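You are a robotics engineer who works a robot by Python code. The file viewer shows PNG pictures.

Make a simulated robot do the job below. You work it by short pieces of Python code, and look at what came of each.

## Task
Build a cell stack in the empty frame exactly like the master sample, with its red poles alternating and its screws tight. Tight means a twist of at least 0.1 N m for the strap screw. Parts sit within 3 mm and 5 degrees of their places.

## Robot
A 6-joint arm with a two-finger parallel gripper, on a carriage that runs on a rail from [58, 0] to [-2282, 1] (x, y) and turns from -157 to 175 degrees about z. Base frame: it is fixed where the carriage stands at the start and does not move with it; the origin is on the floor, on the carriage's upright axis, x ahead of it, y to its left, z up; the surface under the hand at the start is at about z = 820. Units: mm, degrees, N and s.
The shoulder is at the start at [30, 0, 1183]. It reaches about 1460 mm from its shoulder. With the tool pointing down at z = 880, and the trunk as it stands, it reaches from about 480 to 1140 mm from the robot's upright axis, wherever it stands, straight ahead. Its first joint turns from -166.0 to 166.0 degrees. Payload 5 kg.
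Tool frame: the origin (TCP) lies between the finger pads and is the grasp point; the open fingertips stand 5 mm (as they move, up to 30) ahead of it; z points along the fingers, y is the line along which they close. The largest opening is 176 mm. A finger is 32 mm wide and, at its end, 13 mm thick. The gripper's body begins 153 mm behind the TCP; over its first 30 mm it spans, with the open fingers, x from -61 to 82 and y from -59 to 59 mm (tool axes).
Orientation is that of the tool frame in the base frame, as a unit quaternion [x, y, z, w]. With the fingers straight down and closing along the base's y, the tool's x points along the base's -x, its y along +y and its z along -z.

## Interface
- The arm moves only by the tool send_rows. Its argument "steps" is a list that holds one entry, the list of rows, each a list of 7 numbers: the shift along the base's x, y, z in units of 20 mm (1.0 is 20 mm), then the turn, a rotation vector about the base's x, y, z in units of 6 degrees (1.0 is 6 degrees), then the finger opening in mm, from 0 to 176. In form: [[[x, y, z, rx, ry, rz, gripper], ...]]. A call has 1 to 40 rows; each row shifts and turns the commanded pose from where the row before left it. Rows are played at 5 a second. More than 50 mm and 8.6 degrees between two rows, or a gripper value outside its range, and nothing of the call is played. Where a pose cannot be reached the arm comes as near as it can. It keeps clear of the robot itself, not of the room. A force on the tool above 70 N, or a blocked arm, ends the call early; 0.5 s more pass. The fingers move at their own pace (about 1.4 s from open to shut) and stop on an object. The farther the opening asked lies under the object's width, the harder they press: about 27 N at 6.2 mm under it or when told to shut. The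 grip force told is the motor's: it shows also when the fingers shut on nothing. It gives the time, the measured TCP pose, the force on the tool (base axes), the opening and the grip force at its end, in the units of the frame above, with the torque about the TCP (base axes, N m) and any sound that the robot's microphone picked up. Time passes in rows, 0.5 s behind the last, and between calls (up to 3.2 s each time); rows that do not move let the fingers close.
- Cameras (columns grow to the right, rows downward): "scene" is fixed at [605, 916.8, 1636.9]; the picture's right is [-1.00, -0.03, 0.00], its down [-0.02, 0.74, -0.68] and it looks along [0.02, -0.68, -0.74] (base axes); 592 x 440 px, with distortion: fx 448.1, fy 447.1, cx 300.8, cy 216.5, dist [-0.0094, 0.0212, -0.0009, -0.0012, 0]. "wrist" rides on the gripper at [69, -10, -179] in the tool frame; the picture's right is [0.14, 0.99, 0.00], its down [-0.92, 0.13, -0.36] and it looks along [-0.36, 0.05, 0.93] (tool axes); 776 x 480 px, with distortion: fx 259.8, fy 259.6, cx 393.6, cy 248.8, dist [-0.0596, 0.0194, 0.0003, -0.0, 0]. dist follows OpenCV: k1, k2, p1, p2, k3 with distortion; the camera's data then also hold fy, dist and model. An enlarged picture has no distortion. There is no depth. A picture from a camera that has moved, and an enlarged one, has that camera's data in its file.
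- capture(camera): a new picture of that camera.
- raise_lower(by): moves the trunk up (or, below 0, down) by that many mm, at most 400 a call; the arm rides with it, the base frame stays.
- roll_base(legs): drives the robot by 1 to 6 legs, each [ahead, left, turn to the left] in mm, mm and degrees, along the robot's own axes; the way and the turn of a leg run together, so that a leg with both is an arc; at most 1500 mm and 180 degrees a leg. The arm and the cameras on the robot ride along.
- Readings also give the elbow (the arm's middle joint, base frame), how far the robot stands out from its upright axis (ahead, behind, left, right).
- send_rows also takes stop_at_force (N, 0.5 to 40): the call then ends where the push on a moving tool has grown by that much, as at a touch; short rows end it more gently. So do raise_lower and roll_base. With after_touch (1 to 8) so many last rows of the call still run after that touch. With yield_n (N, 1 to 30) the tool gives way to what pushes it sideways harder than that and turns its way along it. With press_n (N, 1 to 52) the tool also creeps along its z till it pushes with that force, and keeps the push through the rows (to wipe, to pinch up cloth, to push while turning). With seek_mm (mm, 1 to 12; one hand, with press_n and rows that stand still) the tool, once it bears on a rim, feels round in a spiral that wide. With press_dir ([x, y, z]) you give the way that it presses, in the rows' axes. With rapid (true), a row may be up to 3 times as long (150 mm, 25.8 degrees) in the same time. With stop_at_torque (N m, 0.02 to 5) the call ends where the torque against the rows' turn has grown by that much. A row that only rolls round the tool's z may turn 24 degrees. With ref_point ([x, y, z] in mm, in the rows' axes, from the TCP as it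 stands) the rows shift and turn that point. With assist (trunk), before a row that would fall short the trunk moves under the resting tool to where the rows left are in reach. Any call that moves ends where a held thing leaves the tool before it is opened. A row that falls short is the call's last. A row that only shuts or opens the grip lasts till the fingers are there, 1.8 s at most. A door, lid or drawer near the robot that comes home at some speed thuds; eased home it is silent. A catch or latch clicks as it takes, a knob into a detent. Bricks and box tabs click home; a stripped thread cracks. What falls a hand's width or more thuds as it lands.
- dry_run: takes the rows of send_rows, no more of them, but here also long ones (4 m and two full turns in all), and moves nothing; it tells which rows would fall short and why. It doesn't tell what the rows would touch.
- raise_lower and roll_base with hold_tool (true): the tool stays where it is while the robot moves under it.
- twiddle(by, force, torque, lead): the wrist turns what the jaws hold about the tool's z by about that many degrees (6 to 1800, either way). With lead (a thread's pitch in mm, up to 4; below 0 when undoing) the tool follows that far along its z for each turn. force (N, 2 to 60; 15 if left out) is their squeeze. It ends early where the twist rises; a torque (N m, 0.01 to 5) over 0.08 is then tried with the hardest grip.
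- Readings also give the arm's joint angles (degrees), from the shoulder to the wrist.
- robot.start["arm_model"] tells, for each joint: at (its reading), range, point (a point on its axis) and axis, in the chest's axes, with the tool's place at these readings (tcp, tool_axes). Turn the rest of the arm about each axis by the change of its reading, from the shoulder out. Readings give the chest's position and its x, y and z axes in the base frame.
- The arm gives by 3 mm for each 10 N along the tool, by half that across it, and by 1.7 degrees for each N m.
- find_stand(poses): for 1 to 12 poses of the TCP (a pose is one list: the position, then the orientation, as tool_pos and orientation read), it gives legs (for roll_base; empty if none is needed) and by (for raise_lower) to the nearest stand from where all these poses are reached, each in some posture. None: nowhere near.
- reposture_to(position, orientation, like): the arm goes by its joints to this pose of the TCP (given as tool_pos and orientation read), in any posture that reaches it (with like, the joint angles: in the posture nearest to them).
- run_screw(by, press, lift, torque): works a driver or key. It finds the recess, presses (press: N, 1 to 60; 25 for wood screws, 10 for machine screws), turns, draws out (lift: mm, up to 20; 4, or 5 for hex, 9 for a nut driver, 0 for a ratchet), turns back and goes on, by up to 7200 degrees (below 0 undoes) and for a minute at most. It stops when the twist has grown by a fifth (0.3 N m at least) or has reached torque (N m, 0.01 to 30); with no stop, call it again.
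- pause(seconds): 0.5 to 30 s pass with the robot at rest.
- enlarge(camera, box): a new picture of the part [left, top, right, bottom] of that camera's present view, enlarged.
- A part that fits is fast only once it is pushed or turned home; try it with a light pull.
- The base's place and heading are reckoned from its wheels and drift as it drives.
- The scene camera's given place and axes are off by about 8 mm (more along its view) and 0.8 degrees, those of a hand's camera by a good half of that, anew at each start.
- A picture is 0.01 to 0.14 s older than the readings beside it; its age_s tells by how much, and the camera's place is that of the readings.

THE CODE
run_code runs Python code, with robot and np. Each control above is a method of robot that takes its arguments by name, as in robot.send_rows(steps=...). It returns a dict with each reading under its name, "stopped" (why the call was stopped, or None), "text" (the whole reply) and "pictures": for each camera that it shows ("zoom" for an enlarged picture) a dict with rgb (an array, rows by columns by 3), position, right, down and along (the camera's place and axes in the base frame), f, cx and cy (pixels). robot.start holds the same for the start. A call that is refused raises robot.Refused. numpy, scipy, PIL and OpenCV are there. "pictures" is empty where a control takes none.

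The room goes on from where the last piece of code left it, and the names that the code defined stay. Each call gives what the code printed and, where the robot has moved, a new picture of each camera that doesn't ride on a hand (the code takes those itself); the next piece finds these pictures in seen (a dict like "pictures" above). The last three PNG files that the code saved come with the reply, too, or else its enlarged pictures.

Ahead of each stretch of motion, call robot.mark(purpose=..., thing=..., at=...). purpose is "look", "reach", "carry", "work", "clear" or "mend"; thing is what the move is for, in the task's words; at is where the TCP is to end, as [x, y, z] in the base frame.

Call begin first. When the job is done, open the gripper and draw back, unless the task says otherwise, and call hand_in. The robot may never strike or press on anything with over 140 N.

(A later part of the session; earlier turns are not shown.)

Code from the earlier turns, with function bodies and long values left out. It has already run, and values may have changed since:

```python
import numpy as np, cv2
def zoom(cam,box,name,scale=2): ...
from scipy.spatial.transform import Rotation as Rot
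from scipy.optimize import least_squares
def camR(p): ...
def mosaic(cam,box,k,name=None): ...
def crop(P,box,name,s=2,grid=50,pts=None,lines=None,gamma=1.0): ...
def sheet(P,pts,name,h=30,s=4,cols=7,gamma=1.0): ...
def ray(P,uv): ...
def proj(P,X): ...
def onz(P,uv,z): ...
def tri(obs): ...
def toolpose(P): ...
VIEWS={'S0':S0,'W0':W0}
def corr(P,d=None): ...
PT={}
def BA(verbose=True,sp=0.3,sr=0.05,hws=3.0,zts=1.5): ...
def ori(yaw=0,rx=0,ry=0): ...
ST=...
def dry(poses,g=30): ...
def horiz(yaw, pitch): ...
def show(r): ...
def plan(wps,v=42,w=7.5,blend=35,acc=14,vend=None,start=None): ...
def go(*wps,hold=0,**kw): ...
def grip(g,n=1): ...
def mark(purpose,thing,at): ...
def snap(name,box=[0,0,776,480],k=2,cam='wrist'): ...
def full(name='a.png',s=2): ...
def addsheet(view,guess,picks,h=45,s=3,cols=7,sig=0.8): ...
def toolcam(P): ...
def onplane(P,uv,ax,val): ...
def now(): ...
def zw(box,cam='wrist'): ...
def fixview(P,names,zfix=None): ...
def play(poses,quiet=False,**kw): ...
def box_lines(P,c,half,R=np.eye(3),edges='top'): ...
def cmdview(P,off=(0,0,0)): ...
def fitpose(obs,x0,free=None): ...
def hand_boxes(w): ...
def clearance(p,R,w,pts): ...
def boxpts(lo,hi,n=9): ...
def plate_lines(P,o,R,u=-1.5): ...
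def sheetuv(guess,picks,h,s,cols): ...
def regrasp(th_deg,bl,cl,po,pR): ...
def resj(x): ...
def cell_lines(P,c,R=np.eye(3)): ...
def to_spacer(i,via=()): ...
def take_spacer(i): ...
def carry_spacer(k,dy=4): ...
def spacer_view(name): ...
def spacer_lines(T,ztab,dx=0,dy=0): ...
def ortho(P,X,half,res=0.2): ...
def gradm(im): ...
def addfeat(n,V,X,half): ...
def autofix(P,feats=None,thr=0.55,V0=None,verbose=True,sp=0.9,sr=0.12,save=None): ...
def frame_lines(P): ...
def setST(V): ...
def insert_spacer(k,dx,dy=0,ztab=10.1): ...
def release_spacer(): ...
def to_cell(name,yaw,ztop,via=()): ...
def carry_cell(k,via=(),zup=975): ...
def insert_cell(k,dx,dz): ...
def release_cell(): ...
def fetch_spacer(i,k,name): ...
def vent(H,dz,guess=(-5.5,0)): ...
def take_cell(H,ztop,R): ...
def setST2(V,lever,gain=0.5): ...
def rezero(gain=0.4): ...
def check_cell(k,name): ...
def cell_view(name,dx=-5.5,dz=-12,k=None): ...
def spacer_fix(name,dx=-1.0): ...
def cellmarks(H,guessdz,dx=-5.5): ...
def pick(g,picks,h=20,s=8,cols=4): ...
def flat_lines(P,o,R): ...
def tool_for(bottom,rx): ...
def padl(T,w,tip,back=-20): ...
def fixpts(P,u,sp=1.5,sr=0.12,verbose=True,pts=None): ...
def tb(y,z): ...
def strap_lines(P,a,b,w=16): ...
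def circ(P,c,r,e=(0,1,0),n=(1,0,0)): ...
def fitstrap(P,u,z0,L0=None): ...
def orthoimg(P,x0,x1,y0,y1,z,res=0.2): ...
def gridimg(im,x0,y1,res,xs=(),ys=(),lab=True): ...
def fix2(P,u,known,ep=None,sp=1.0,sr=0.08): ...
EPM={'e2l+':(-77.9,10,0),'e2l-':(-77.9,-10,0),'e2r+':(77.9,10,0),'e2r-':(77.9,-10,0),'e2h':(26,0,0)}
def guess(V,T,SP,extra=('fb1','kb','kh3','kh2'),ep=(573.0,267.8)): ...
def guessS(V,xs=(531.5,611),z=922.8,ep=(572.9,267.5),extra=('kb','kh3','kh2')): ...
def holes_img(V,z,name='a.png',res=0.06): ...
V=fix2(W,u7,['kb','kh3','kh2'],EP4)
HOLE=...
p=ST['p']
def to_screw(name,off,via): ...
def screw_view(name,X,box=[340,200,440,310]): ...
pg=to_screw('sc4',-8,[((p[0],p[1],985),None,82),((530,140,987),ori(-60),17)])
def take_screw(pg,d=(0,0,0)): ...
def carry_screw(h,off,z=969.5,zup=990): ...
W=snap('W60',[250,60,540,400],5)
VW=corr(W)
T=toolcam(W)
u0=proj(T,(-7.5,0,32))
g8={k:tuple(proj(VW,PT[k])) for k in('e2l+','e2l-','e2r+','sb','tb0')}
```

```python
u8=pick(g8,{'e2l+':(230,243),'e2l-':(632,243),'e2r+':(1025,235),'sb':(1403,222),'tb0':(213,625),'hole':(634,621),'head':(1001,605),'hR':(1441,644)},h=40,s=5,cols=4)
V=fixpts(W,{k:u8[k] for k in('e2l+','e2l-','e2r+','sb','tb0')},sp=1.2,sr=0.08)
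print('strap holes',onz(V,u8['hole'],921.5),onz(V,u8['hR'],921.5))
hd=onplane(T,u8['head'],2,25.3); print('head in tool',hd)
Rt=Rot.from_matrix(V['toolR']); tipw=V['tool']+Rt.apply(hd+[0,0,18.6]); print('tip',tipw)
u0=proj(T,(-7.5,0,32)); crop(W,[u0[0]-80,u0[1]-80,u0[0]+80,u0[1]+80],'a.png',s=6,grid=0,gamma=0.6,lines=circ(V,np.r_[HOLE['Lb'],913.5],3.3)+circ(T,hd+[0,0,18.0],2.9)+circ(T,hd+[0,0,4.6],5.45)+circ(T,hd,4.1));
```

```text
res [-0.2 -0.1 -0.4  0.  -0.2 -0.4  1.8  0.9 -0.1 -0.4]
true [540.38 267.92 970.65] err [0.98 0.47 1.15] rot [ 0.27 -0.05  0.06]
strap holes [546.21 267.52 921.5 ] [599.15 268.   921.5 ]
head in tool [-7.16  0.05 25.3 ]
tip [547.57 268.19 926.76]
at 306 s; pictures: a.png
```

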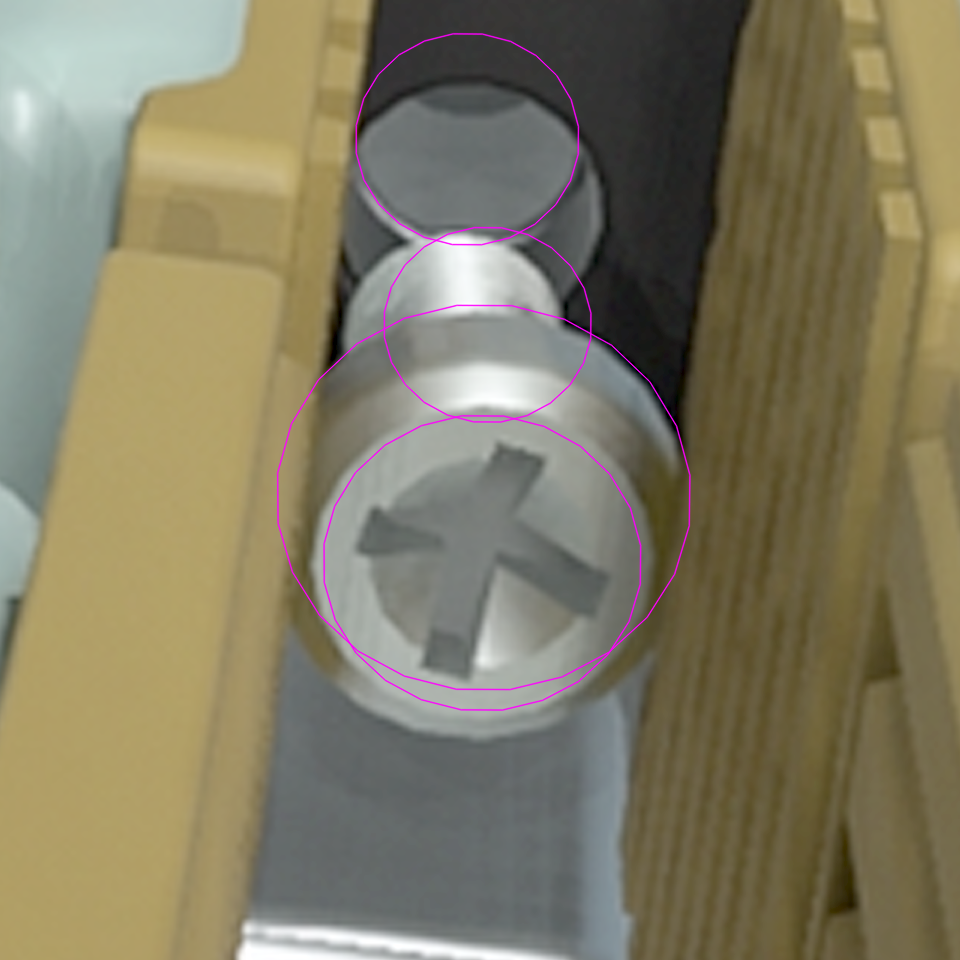

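```python
p=ST['p'].copy()
r=go((p+[-0.8,0.1,-4],),(p+[-0.8,0.1,-17.8],),v=3.5,vend=2,acc=3,blend=1,stop_at_force=4,hold=1); now(); print('tip z',tipw[2]+ST['p'][2]-p[2])
W=snap('W61',[250,60,540,400],5); VW=corr(W); T=toolcam(W)
u0=proj(T,(-7.5,0,32)); crop(W,[u0[0]-80,u0[1]-80,u0[0]+80,u0[1]+80],'a.png',s=6,grid=0,gamma=0.6,lines=circ(T,hd,4.1))
S=mosaic('scene',[325,195,365,240],6); crop(S,[0,0,S['rgb'].shape[1],S['rgb'].shape[0]],'b.png',s=3,grid=0,gamma=0.7);
```

```text
STOPPED: stopped in row 7: the force on the tool changed by as much as was asked; the commanded pose now lies on the row's line, as far along as the tool got
t 307.9 pos [540.5, 268.9, 953.9] err [1.9  1.35 0.  ] rot [ 0.11 -0.23  0.11] F [0.2, -1.6, 0.6] T [0.0, -0.02, -0.01] w 10.3 gf 26.7 stop stopped in row 7: the force on the tool changed by as much as was asked; the commanded pose now lies on the row's line, as far along as the tool got {}
rest pose [539.45 268.65 954.71] err [0.85 1.1  0.81] rot [ 0.09 -0.13  0.07]
tip z 911.1594267027067
at 308 s; pictures: scene, a.png, b.png
```

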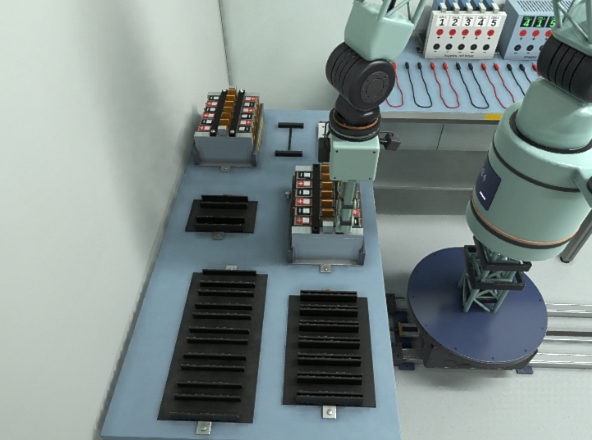

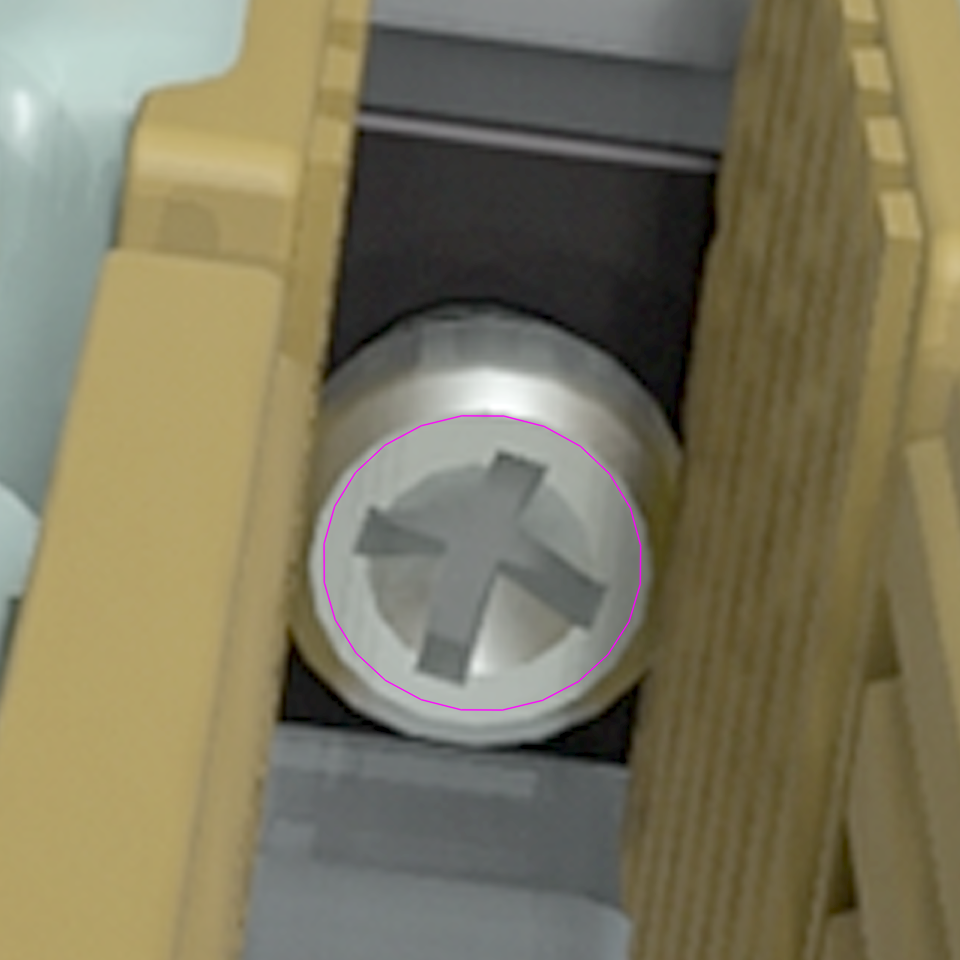

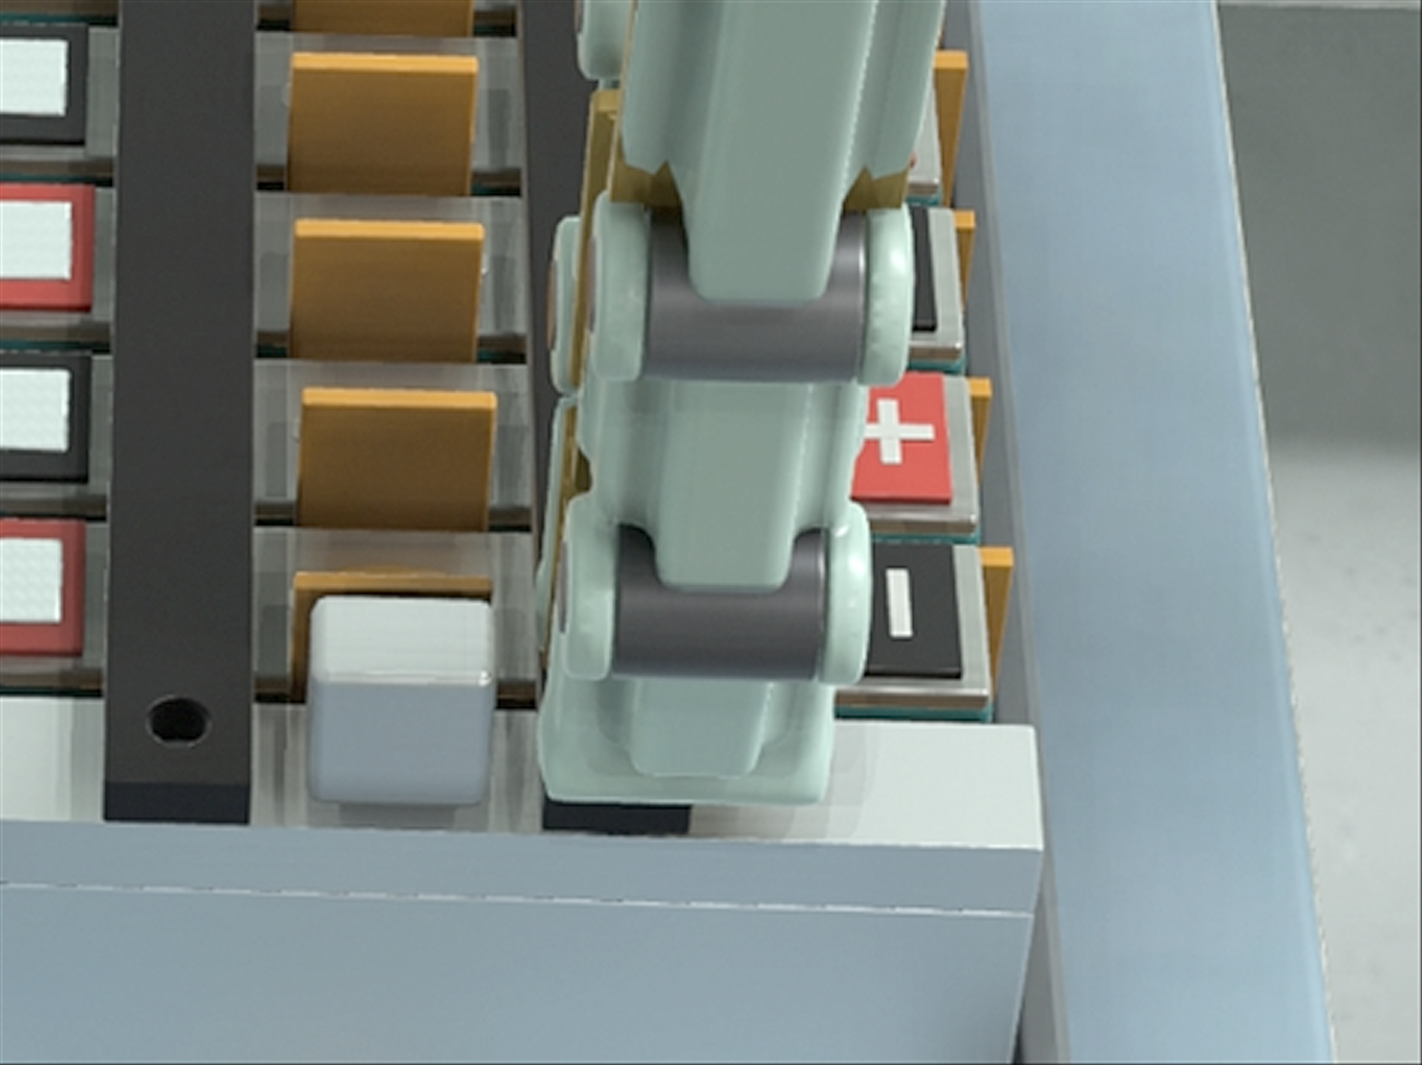

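```python
def release_screw():
    mark('clear','screw',ST['p']+[0,0,30]); grip(17,1)
release_screw()
ST['p']=ST['p']+[0.9,0.7,0.8]; p=ST['p']
pg=to_screw('sc2',9,[((p[0],p[1],985),None,17)])
W,VC,u0=screw_view('W62',PT['sc2']); print(u0)
S=mosaic('scene',[295,195,365,240],6); crop(S,[0,0,S['rgb'].shape[1],S['rgb'].shape[0]],'b.png',s=2.4,grid=0,gamma=0.8);
```

```text
t 308.6 pos [540.6, 269.0, 953.9] err [2.   1.45 0.  ] rot [ 0.   -0.11  0.11] F [0.3, 0.5, -1.1] T [0.0, 0.05, 0.01] w 17.3 gf 0.0 stop None {}
t 311.6 pos [680.5, 72.5, 878.7] err [-0.81  1.01 -0.11] rot [0.   0.   0.11] F [-0.7, 0.2, 0.3] T [0.06, -0.01, 0.0] w 17.3 gf 0.2 stop None {}
rest pose [680.3   71.87 880.57] err [-1.01  0.38  1.76] rot [-0.03  0.14  0.13]
[492.81 232.48]
at 312 s; pictures: scene, a.png, b.png
```

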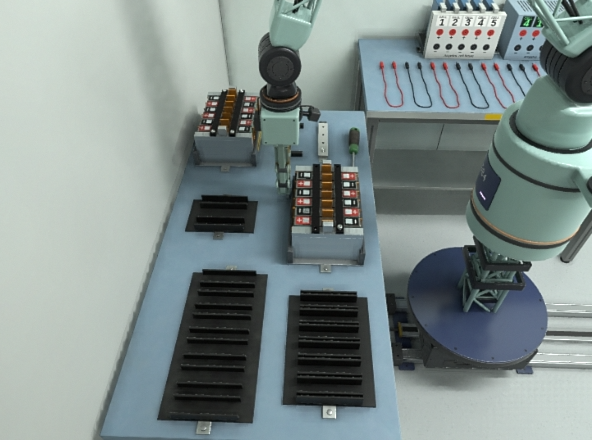

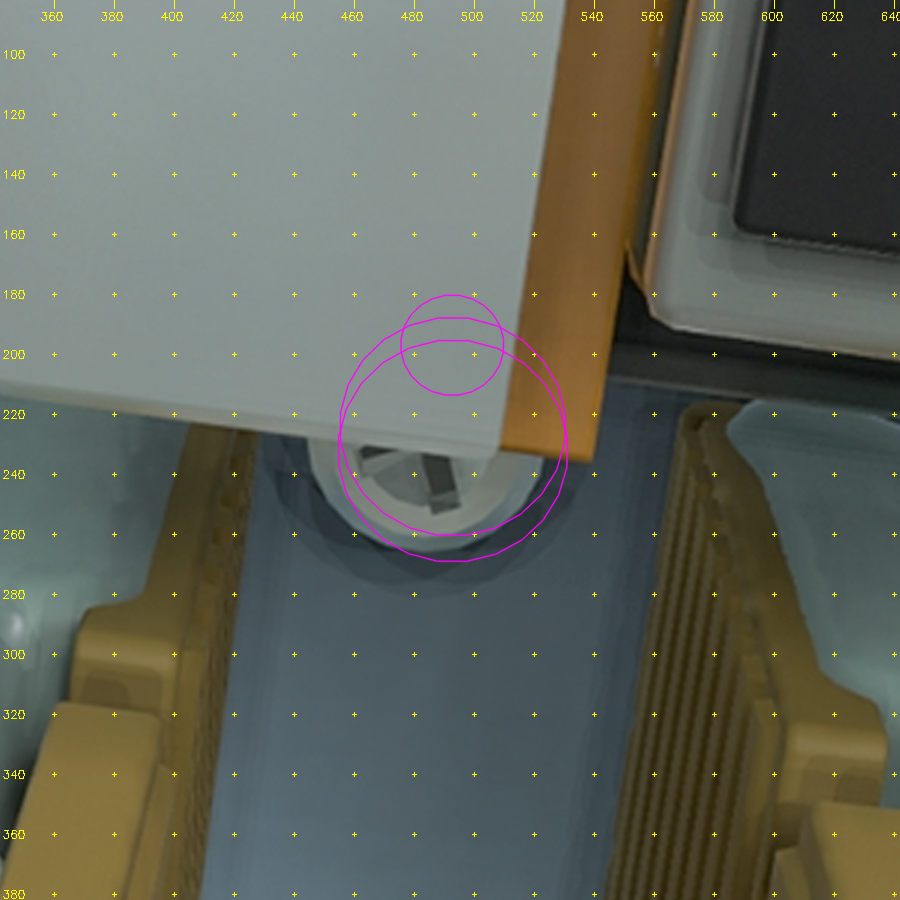

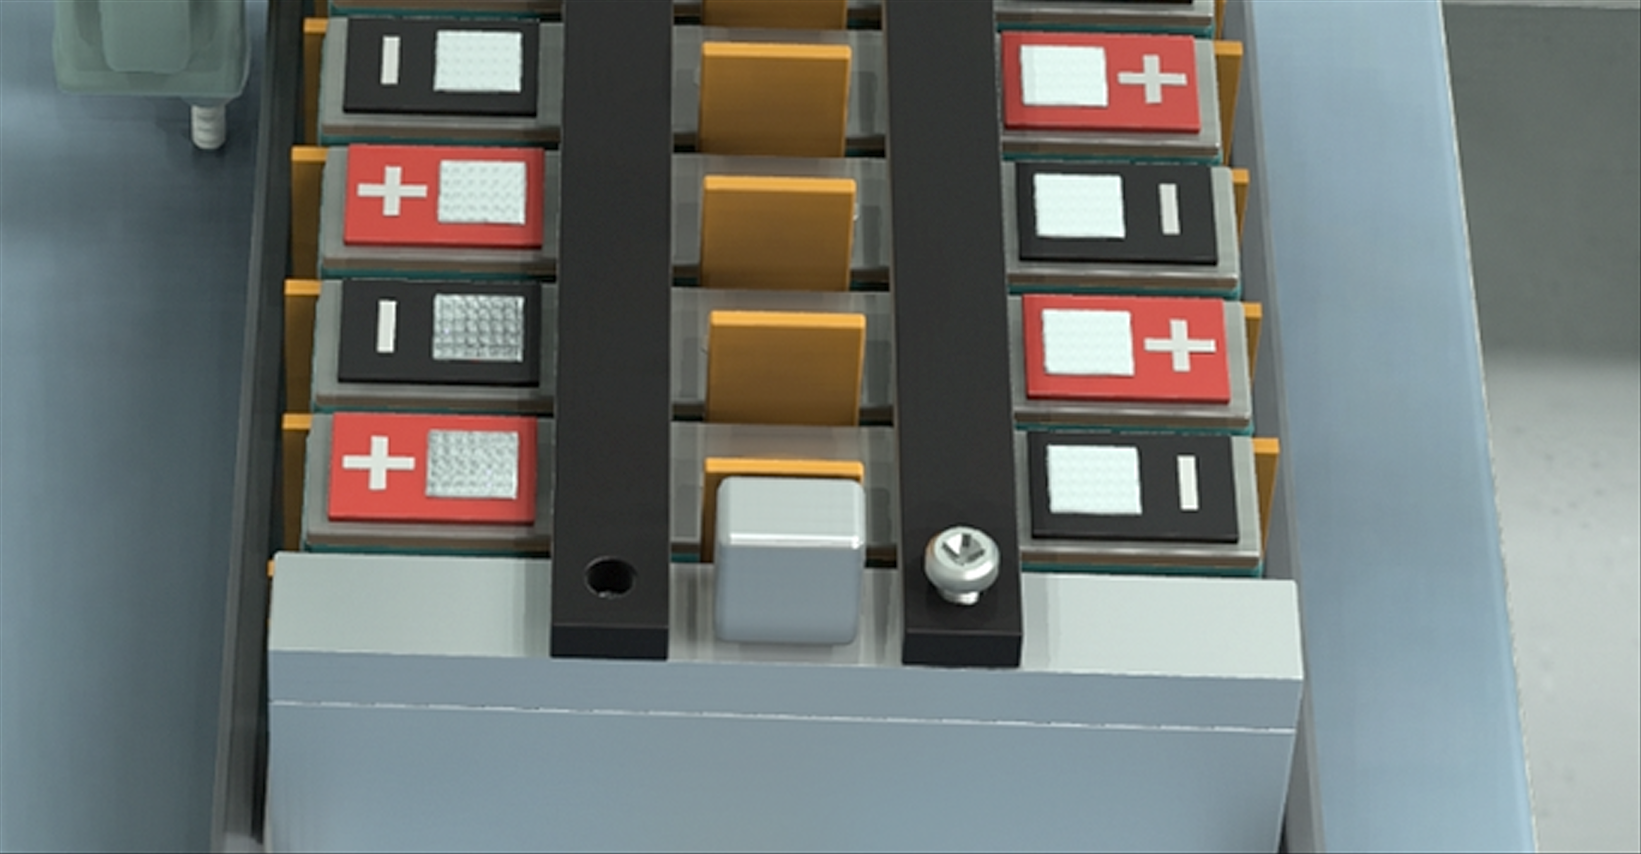

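```python
take_screw(pg,(0,-0.9,-0.6))
carry_screw('Rb',9,zup=982)
def screw_sheet(name,h,off,refs):
    W=snap(name,[250,60,540,420],5); VW=corr(W); T=toolcam(W)
    g={k:tuple(proj(VW,PT[k])) for k in refs}
    g['hole']=tuple(proj(VW,np.r_[HOLE[h],921.5])); g['head']=tuple(proj(T,(off,0,25.3)))
    sheet(W,g,'a.png',h=40,s=5,cols=4,gamma=0.6); return W,T,g
W,T,g8=screw_sheet('W63','Rb',9,('e2l+','e2l-','e2r+','sb','tb0','fb1'))
crop(W,[0,0,W['rgb'].shape[1],W['rgb'].shape[0]],'b.png',s=0.6,grid=100,gamma=0.7);
```

```text
t 312.7 pos [681.3, 72.6, 861.4] err [-0.01  2.01 -0.81] rot [0.   0.   0.11] F [0.5, -1.3, 0.4] T [0.0, -0.02, 0.03] w 16.4 gf 0.1 stop None {}
t 313.7 pos [681.3, 72.7, 861.4] err [-0.01  2.11 -0.81] rot [0.   0.   0.11] F [0.4, 0.5, 0.5] T [0.02, 0.02, -0.01] w 10.2 gf 26.6 stop None {}
rest pose [681.48  72.25 863.35] err [0.17 1.66 1.14] rot [-0.02 -0.01  0.09]
t 317.2 pos [608.8, 268.7, 970.1] err [0.9  1.25 0.6 ] rot [0.   0.   0.11] F [0.3, -0.8, -0.3] T [0.03, -0.01, 0.01] w 10.2 gf 26.3 stop None {}
rest pose [608.07 268.07 972.43] err [0.17 0.62 2.93] rot [0.03 0.09 0.07]
at 317 s; pictures: scene, a.png, b.png
```

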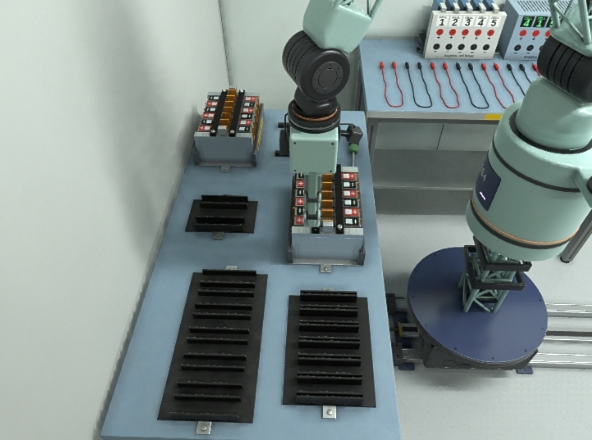

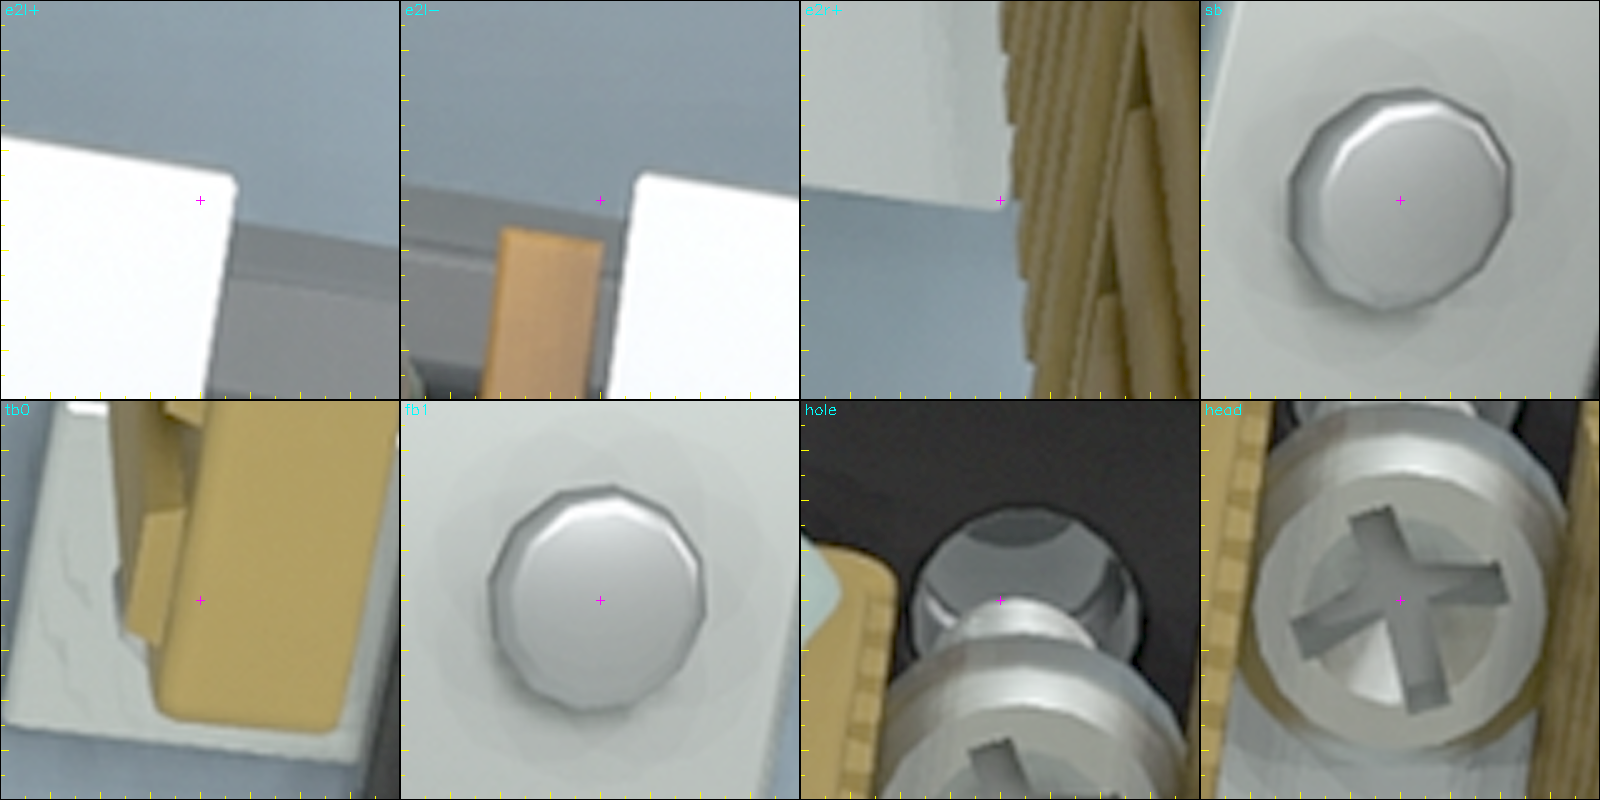

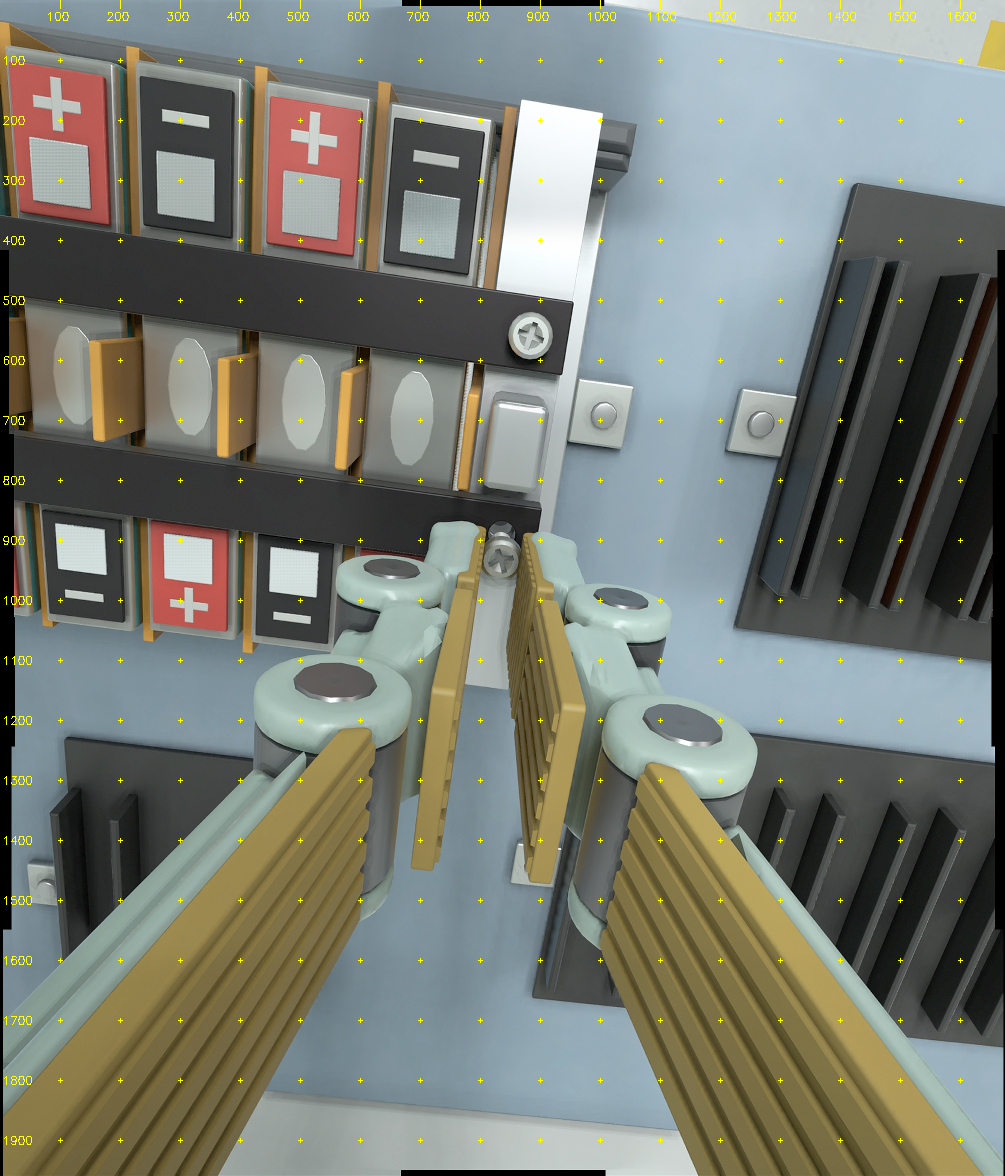

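```python
def screw_meas(W,T,g,picks,h,refs,arc):
    u=pick(g,picks,h=40,s=5,cols=4); V=fixpts(W,{k:u[k] for k in refs},sp=1.2,sr=0.08)
    print('strap hole',onz(V,u['hole'],921.5),'target',HOLE[h])
    hd=onplane(T,u['head'],2,25.3); print('head in tool',hd)
    A=np.array([onplane(T,pick(g,{'hole':q},h=40,s=5,cols=4)['hole'],2,43.3) for q in arc])
    s=least_squares(lambda c:np.linalg.norm(A[:,:2]-c,axis=1)-2.85,hd[:2]); tp=np.r_[s.x,43.9]; print('tip in tool',tp,s.fun)
    Rt=Rot.from_matrix(V['toolR']); tipw=V['tool']+Rt.apply(tp); print('tip',tipw,'need',HOLE[h]-tipw[:2])
    u0=proj(T,hd+[0,0,10]); crop(W,[u0[0]-80,u0[1]-80,u0[0]+80,u0[1]+80],'a.png',s=6,grid=0,gamma=0.6,lines=circ(V,np.r_[HOLE[h],913.5],3.3)+circ(T,tp-[0,0,0.6],2.85)+circ(T,hd,4.3))
    return V,hd,tipw
V,hd,tipw=screw_meas(W,T,g8,{'e2l+':(238,175),'e2l-':(637,170),'e2r+':(1005,213),'sb':(1410,197),'fb1':(603,597),'hole':(1027,617),'head':(1402,611)},'Rb',('e2l+','e2l-','e2r+','sb','fb1'),[(1018,598),(962,618),(1078,620)])
```

```text
res [-0.3  0.  -1.1  0.   0.5 -0.7  0.4  0.9  1.1 -0. ]
true [608.48 267.46 970.83] err [0.58 0.01 1.33] rot [0.27 0.06 0.29]
strap hole [599.36 267.93 921.5 ] target [598.9  267.45]
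head in tool [ 8.67  0.11 25.3 ]
tip in tool [ 8.49  0.08 43.9 ] [-0.  0.  0.]
tip [599.95 267.7  926.94] need [-1.05 -0.25]
at 317 s; pictures: a.png
```

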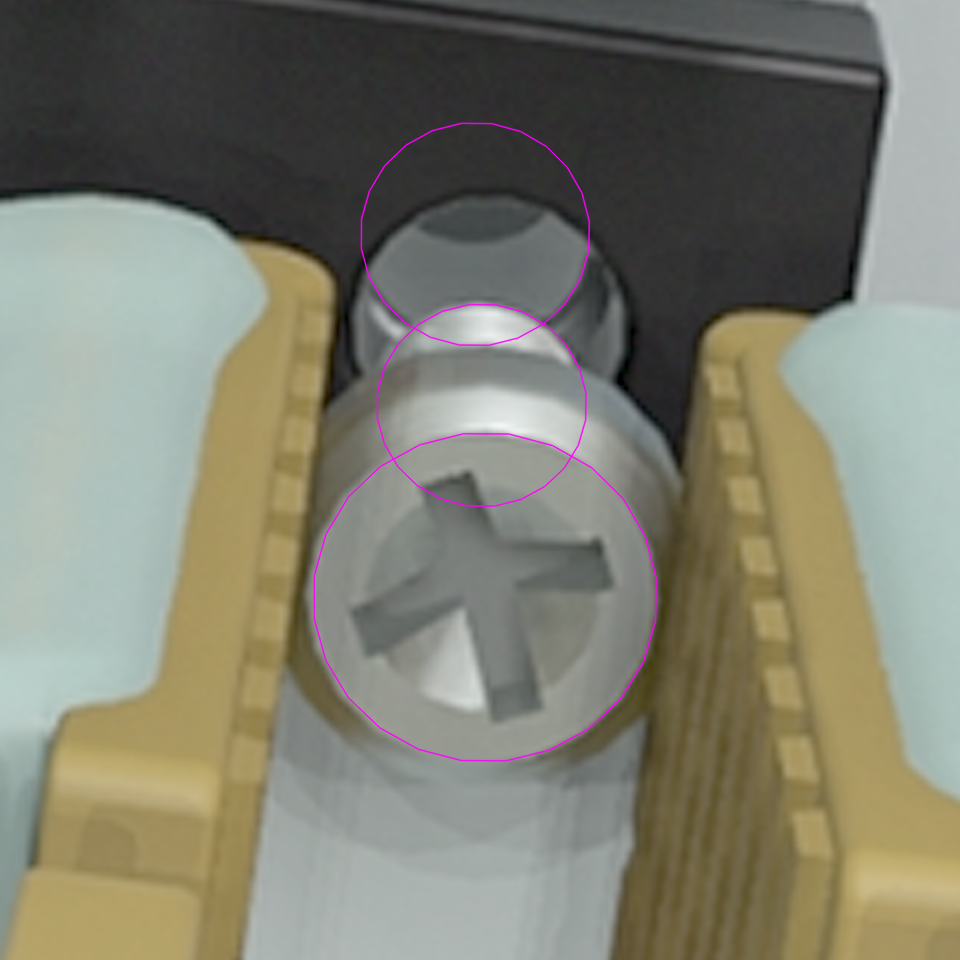

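```python
def put_screw(d,tipw,name,hd):
    p=ST['p'].copy(); dz=909.5-tipw[2]
    r=go((p+[d[0],d[1],-4],),(p+[d[0],d[1],dz],),v=3.5,vend=2,acc=3,blend=1,stop_at_force=4,hold=1); now(); print('tip z',tipw[2]+ST['p'][2]-p[2])
    W=snap(name,[340,200,440,310],6); T=toolcam(W)
    u0=proj(T,hd+[0,0,5]); crop(W,[u0[0]-100,u0[1]-100,u0[0]+100,u0[1]+100],'a.png',s=4,grid=0,gamma=0.6,lines=circ(T,hd,4.3)); return r
r=put_screw((-0.85,-0.1),tipw,'W64',hd)
```

```text
STOPPED: stopped in row 7: the force on the tool changed by as much as was asked; the commanded pose now lies on the row's line, as far along as the tool got
t 319.2 pos [605.6, 268.6, 954.6] err [-1.45  1.25  0.  ] rot [0.   0.   0.11] F [1.7, 0.1, -0.7] T [-0.04, 0.02, 0.0] w 10.2 gf 26.5 stop stopped in row 7: the force on the tool changed by as much as was asked; the commanded pose now lies on the row's line, as far along as the tool got {}
rest pose [605.8  268.66 957.34] err [-1.25  1.31  2.74] rot [-0.    0.08  0.06]
tip z 912.0356546789401
at 319 s; pictures: scene, a.png
```

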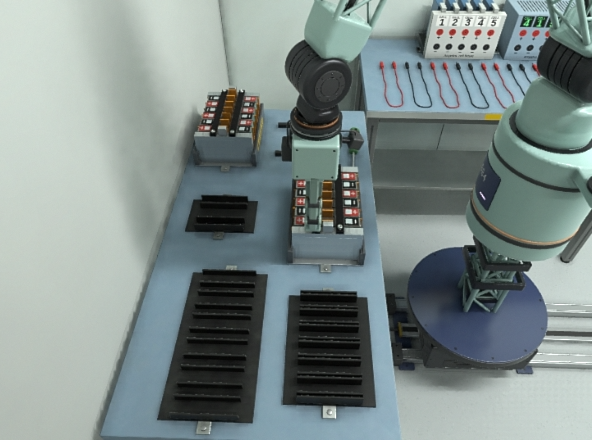

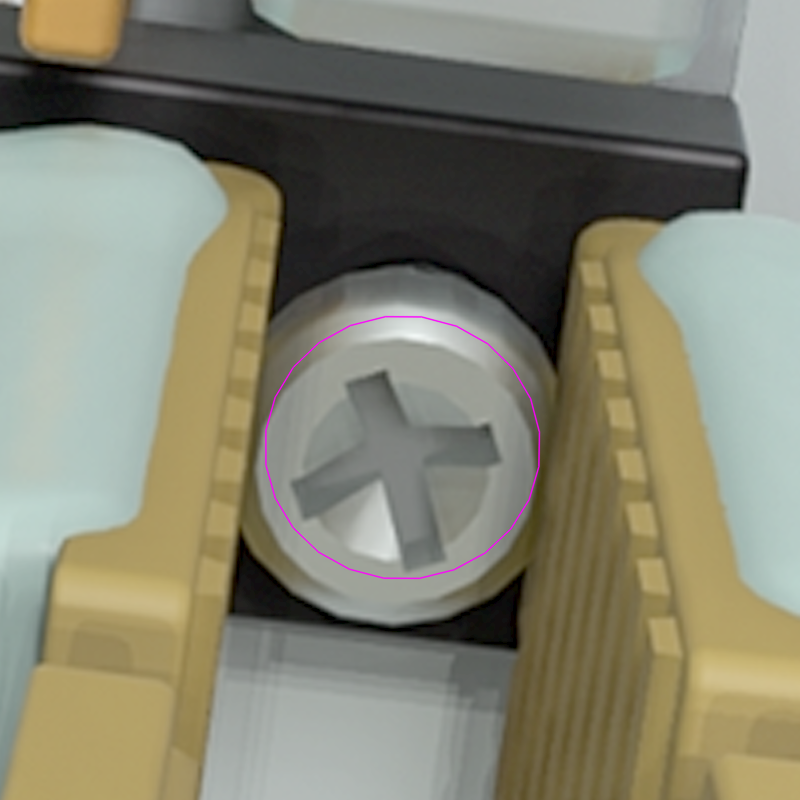

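```python
W,T,g8=screw_sheet('W65','Rb',8,('e2l+','e2l-','e2r+','sb','tb0','fb1'))
g8['Lb']=tuple(proj(corr(W),np.r_[HOLE['Lb'],930])); del g8['tb0']; sheet(W,g8,'a.png',h=40,s=5,cols=4,gamma=0.6)
```

```text
at 319 s; pictures: a.png
```

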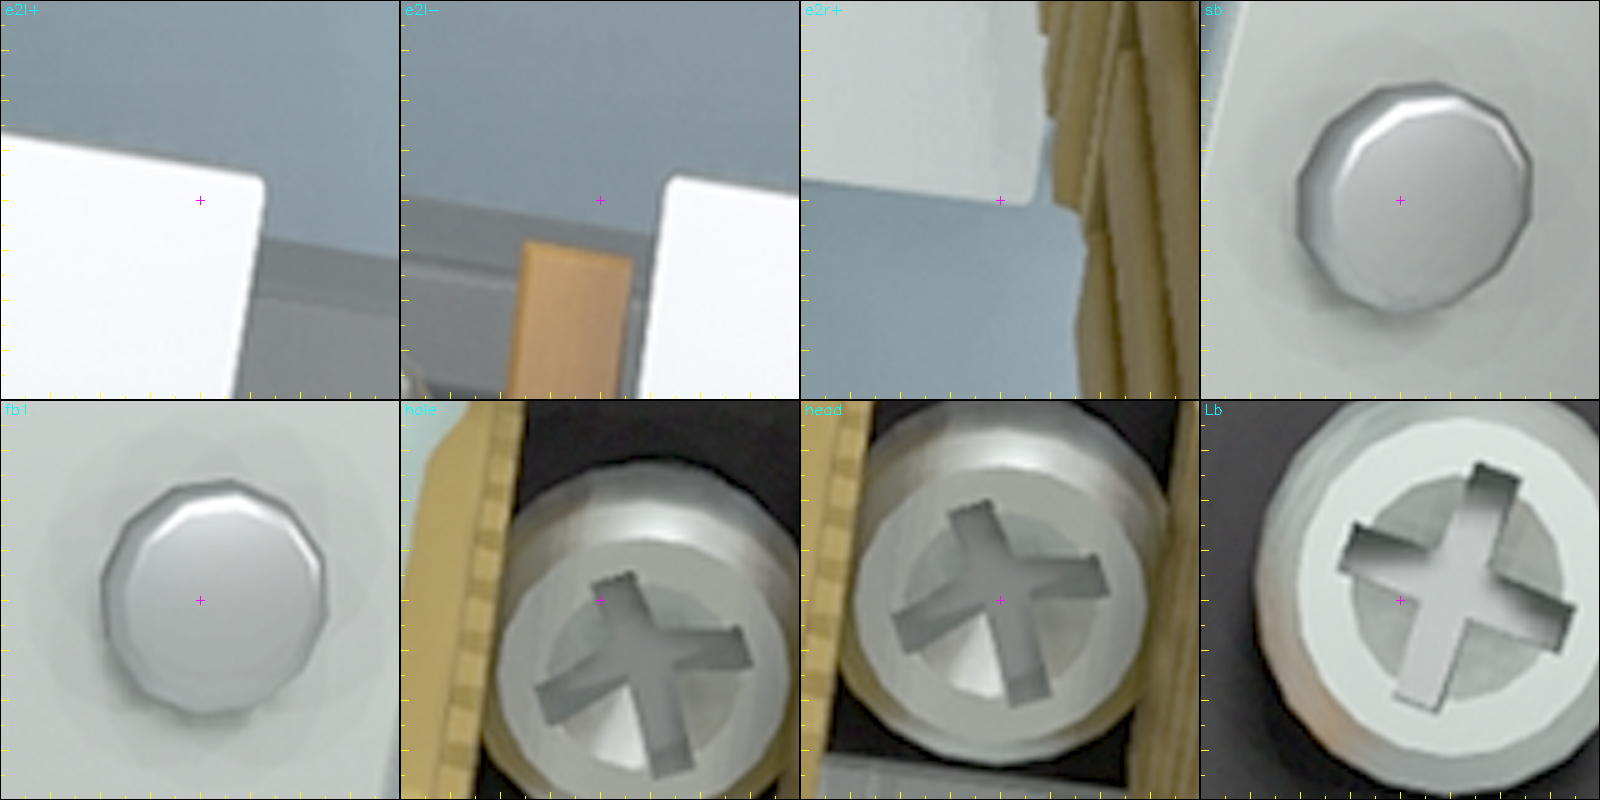

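```python
u8=pick(g8,{'e2l+':(267,177),'e2l-':(667,172),'e2r+':(1034,208),'sb':(1427,195),'fb1':(220,597),'head':(1000,604),'Lb':(1457,588)},h=40,s=5,cols=4)
V=fixpts(W,{k:u8[k] for k in('e2l+','e2l-','e2r+','sb','fb1')},sp=1.2,sr=0.08)
for z in(929,930,931,932): print(z,onz(V,u8['head'],z),onz(V,u8['Lb'],z))
print(onplane(T,u8['head'],2,25.3), V['tool'][2]-25.3)
V63=fixpts(VIEWS['W63'],{k:v for k,v in pick({k:tuple(proj(corr(VIEWS['W63']),PT[k])) for k in('e2l+','e2l-','e2r+','sb','tb0','fb1')},{'e2l+':(238,175),'e2l-':(637,170),'e2r+':(1005,213),'sb':(1410,197),'fb1':(603,597)},h=40,s=5,cols=4).items()},sp=1.2,sr=0.08,verbose=False)
sv=corr(S); uvS=np.array([962,548])/2.4
print('scene ray, first screw:',tri([(sv,uvS),(V,u8['Lb'])]), 'strap hole R by scene',onz(sv,np.array([610,578])/2.4,921.5))
```

```text
res [-0.2 -0.  -1.   0.1  0.2 -0.4  0.3  0.7  1.3 -0.3]
true [606.36 267.19 956.21] err [-0.69 -0.16  1.61] rot [0.25 0.08 0.21]
929 [599.05 267.39 929.  ] [546.93 267.44 929.  ]
930 [598.74 267.34 930.  ] [546.89 267.39 930.  ]
931 [598.42 267.29 931.  ] [546.86 267.34 931.  ]
932 [598.11 267.24 932.  ] [546.82 267.29 932.  ]
[ 7.88  0.02 25.3 ] 930.9057166585108
scene ray, first screw: (array([546.86, 267.42, 929.52]), [0.05, 0.05]) strap hole R by scene [599.35 268.1  921.5 ]
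at 319 s; pictures: none, as the robot has not moved
```

```python
release_screw()
ST['p']=V['tool']+[0.3,0.2,-0.9]; p=ST['p']
pg=to_screw('sc1',8,[((p[0],p[1],985),None,17)])
W,VC,u0=screw_view('W66',PT['sc1']); print(u0)
S=mosaic('scene',[295,195,365,240],6); crop(S,[0,0,S['rgb'].shape[1],S['rgb'].shape[0]],'b.png',s=2.4,grid=0,gamma=0.8);
```

```text
t 319.9 pos [606.8, 267.8, 955.3] err [-0.25  0.45  0.7 ] rot [0.   0.   0.11] F [0.0, 0.3, 1.1] T [0.01, -0.02, -0.01] w 17.5 gf 0.2 stop None {}
t 323.2 pos [645.5, -30.1, 878.0] err [-0.58  1.77 -0.84] rot [0.   0.11 0.11] F [0.1, 0.3, -0.1] T [-0.02, 0.04, 0.02] w 17.5 gf 0.1 stop None {}
rest pose [647.38 -30.1  880.14] err [1.29 1.77 1.3 ] rot [-0.    0.08  0.18]
[491.79 239.6 ]
at 323 s; pictures: scene, a.png, b.png
```

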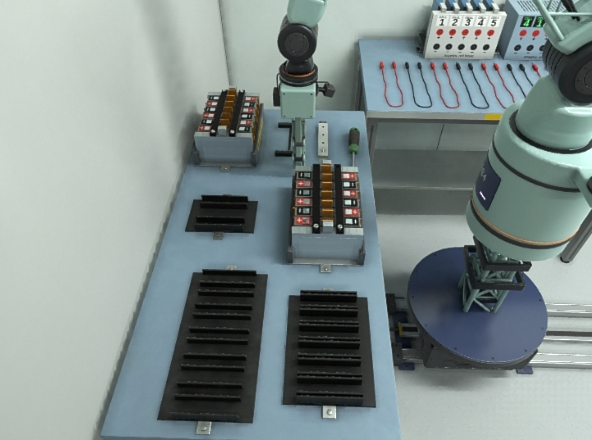

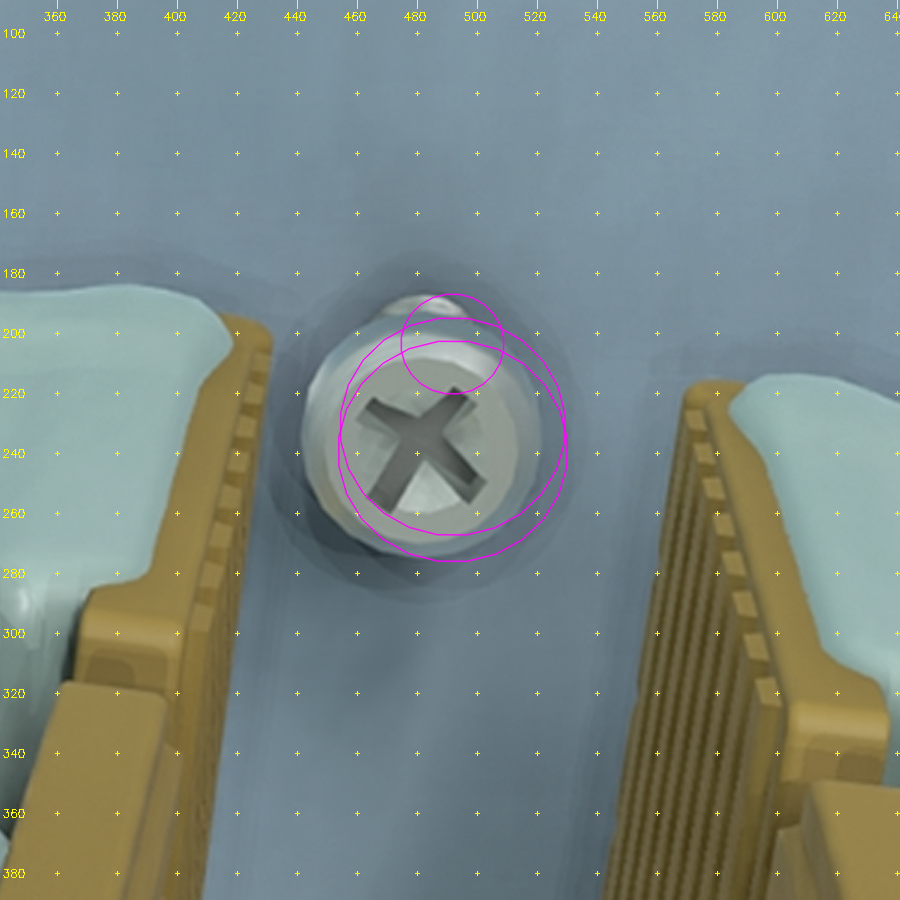

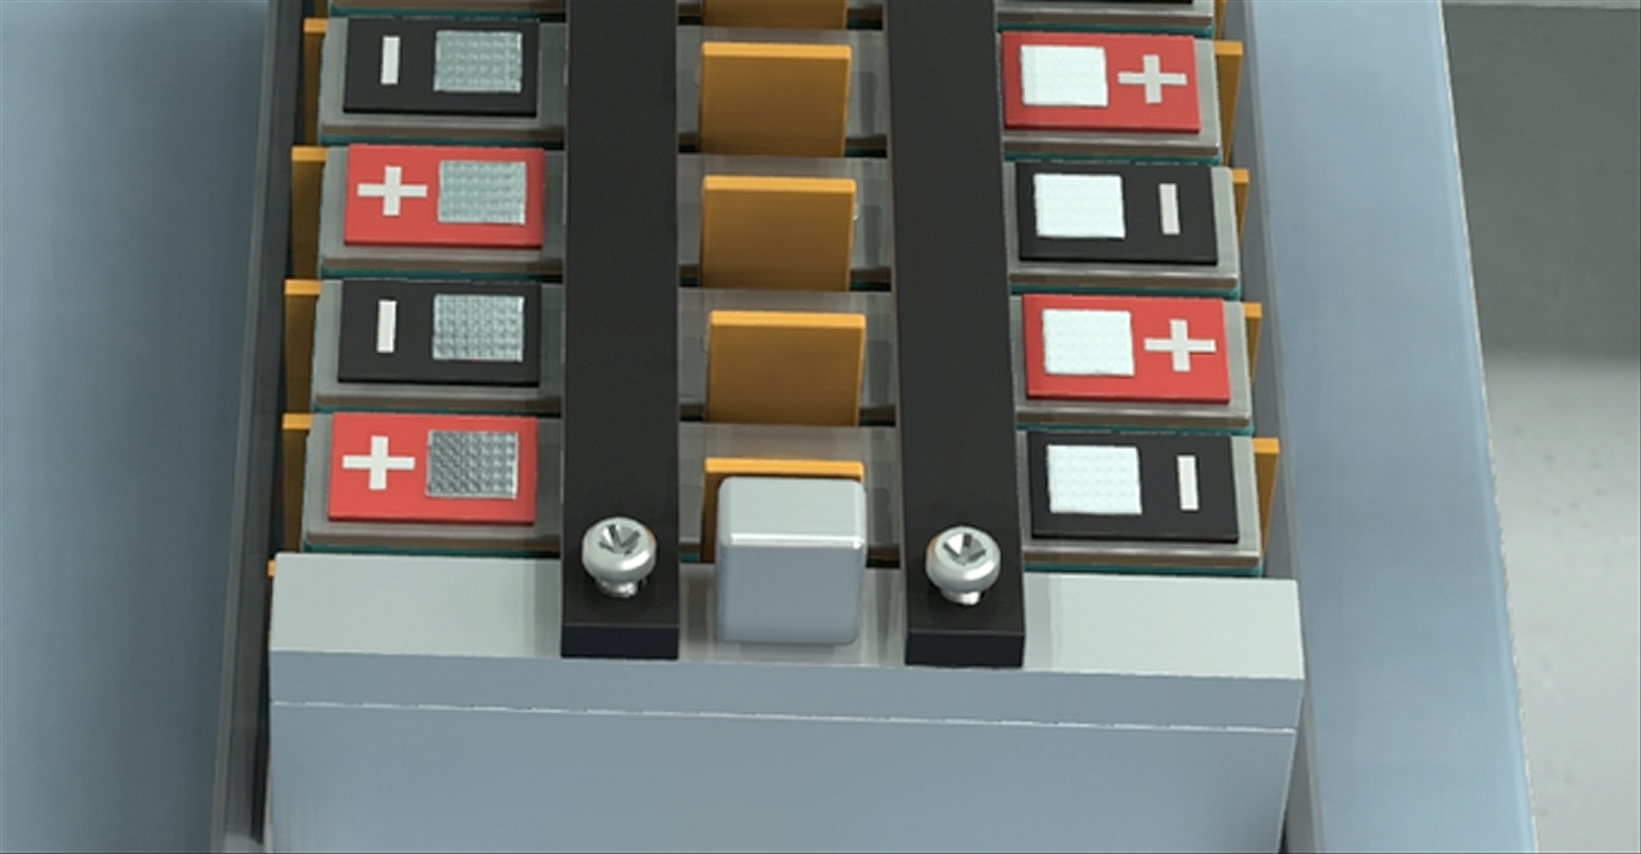

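```python
take_screw(pg,(0,-1.2,-0.5))
carry_screw('Ra',8,zup=982)
W,T,g8=screw_sheet('W67','Ra',8,('e1l-','e1l+','e1r-','fb0','kb','kh3'))
crop(W,[0,0,W['rgb'].shape[1],W['rgb'].shape[0]],'b.png',s=0.6,grid=100,gamma=0.7);
```

```text
t 324.2 pos [646.8, -31.1, 863.5] err [0.72 1.97 1.16] rot [0.   0.11 0.11] F [0.5, -0.2, 0.3] T [-0.05, -0.04, 0.02] w 16.3 gf 0.1 stop None {}
t 325.0 pos [646.9, -31.0, 863.6] err [0.82 2.07 1.26] rot [0.   0.11 0.11] F [-0.1, 0.4, 0.5] T [-0.04, 0.0, -0.02] w 10.6 gf 27.0 stop None {}
rest pose [646.11 -31.6  864.35] err [0.03 1.47 2.01] rot [0.09 0.16 0.18]
t 327.9 pos [607.6, 60.3, 971.0] err [0.6  0.35 1.5 ] rot [-0.34 -0.23  0.  ] F [0.2, -0.4, 0.4] T [0.0, 0.02, -0.01] w 10.6 gf 27.1 stop None {}
rest pose [605.59  62.02 970.82] err [-1.41  2.07  1.32] rot [-0.26 -0.1  -0.07]
at 328 s; pictures: scene, a.png, b.png
```

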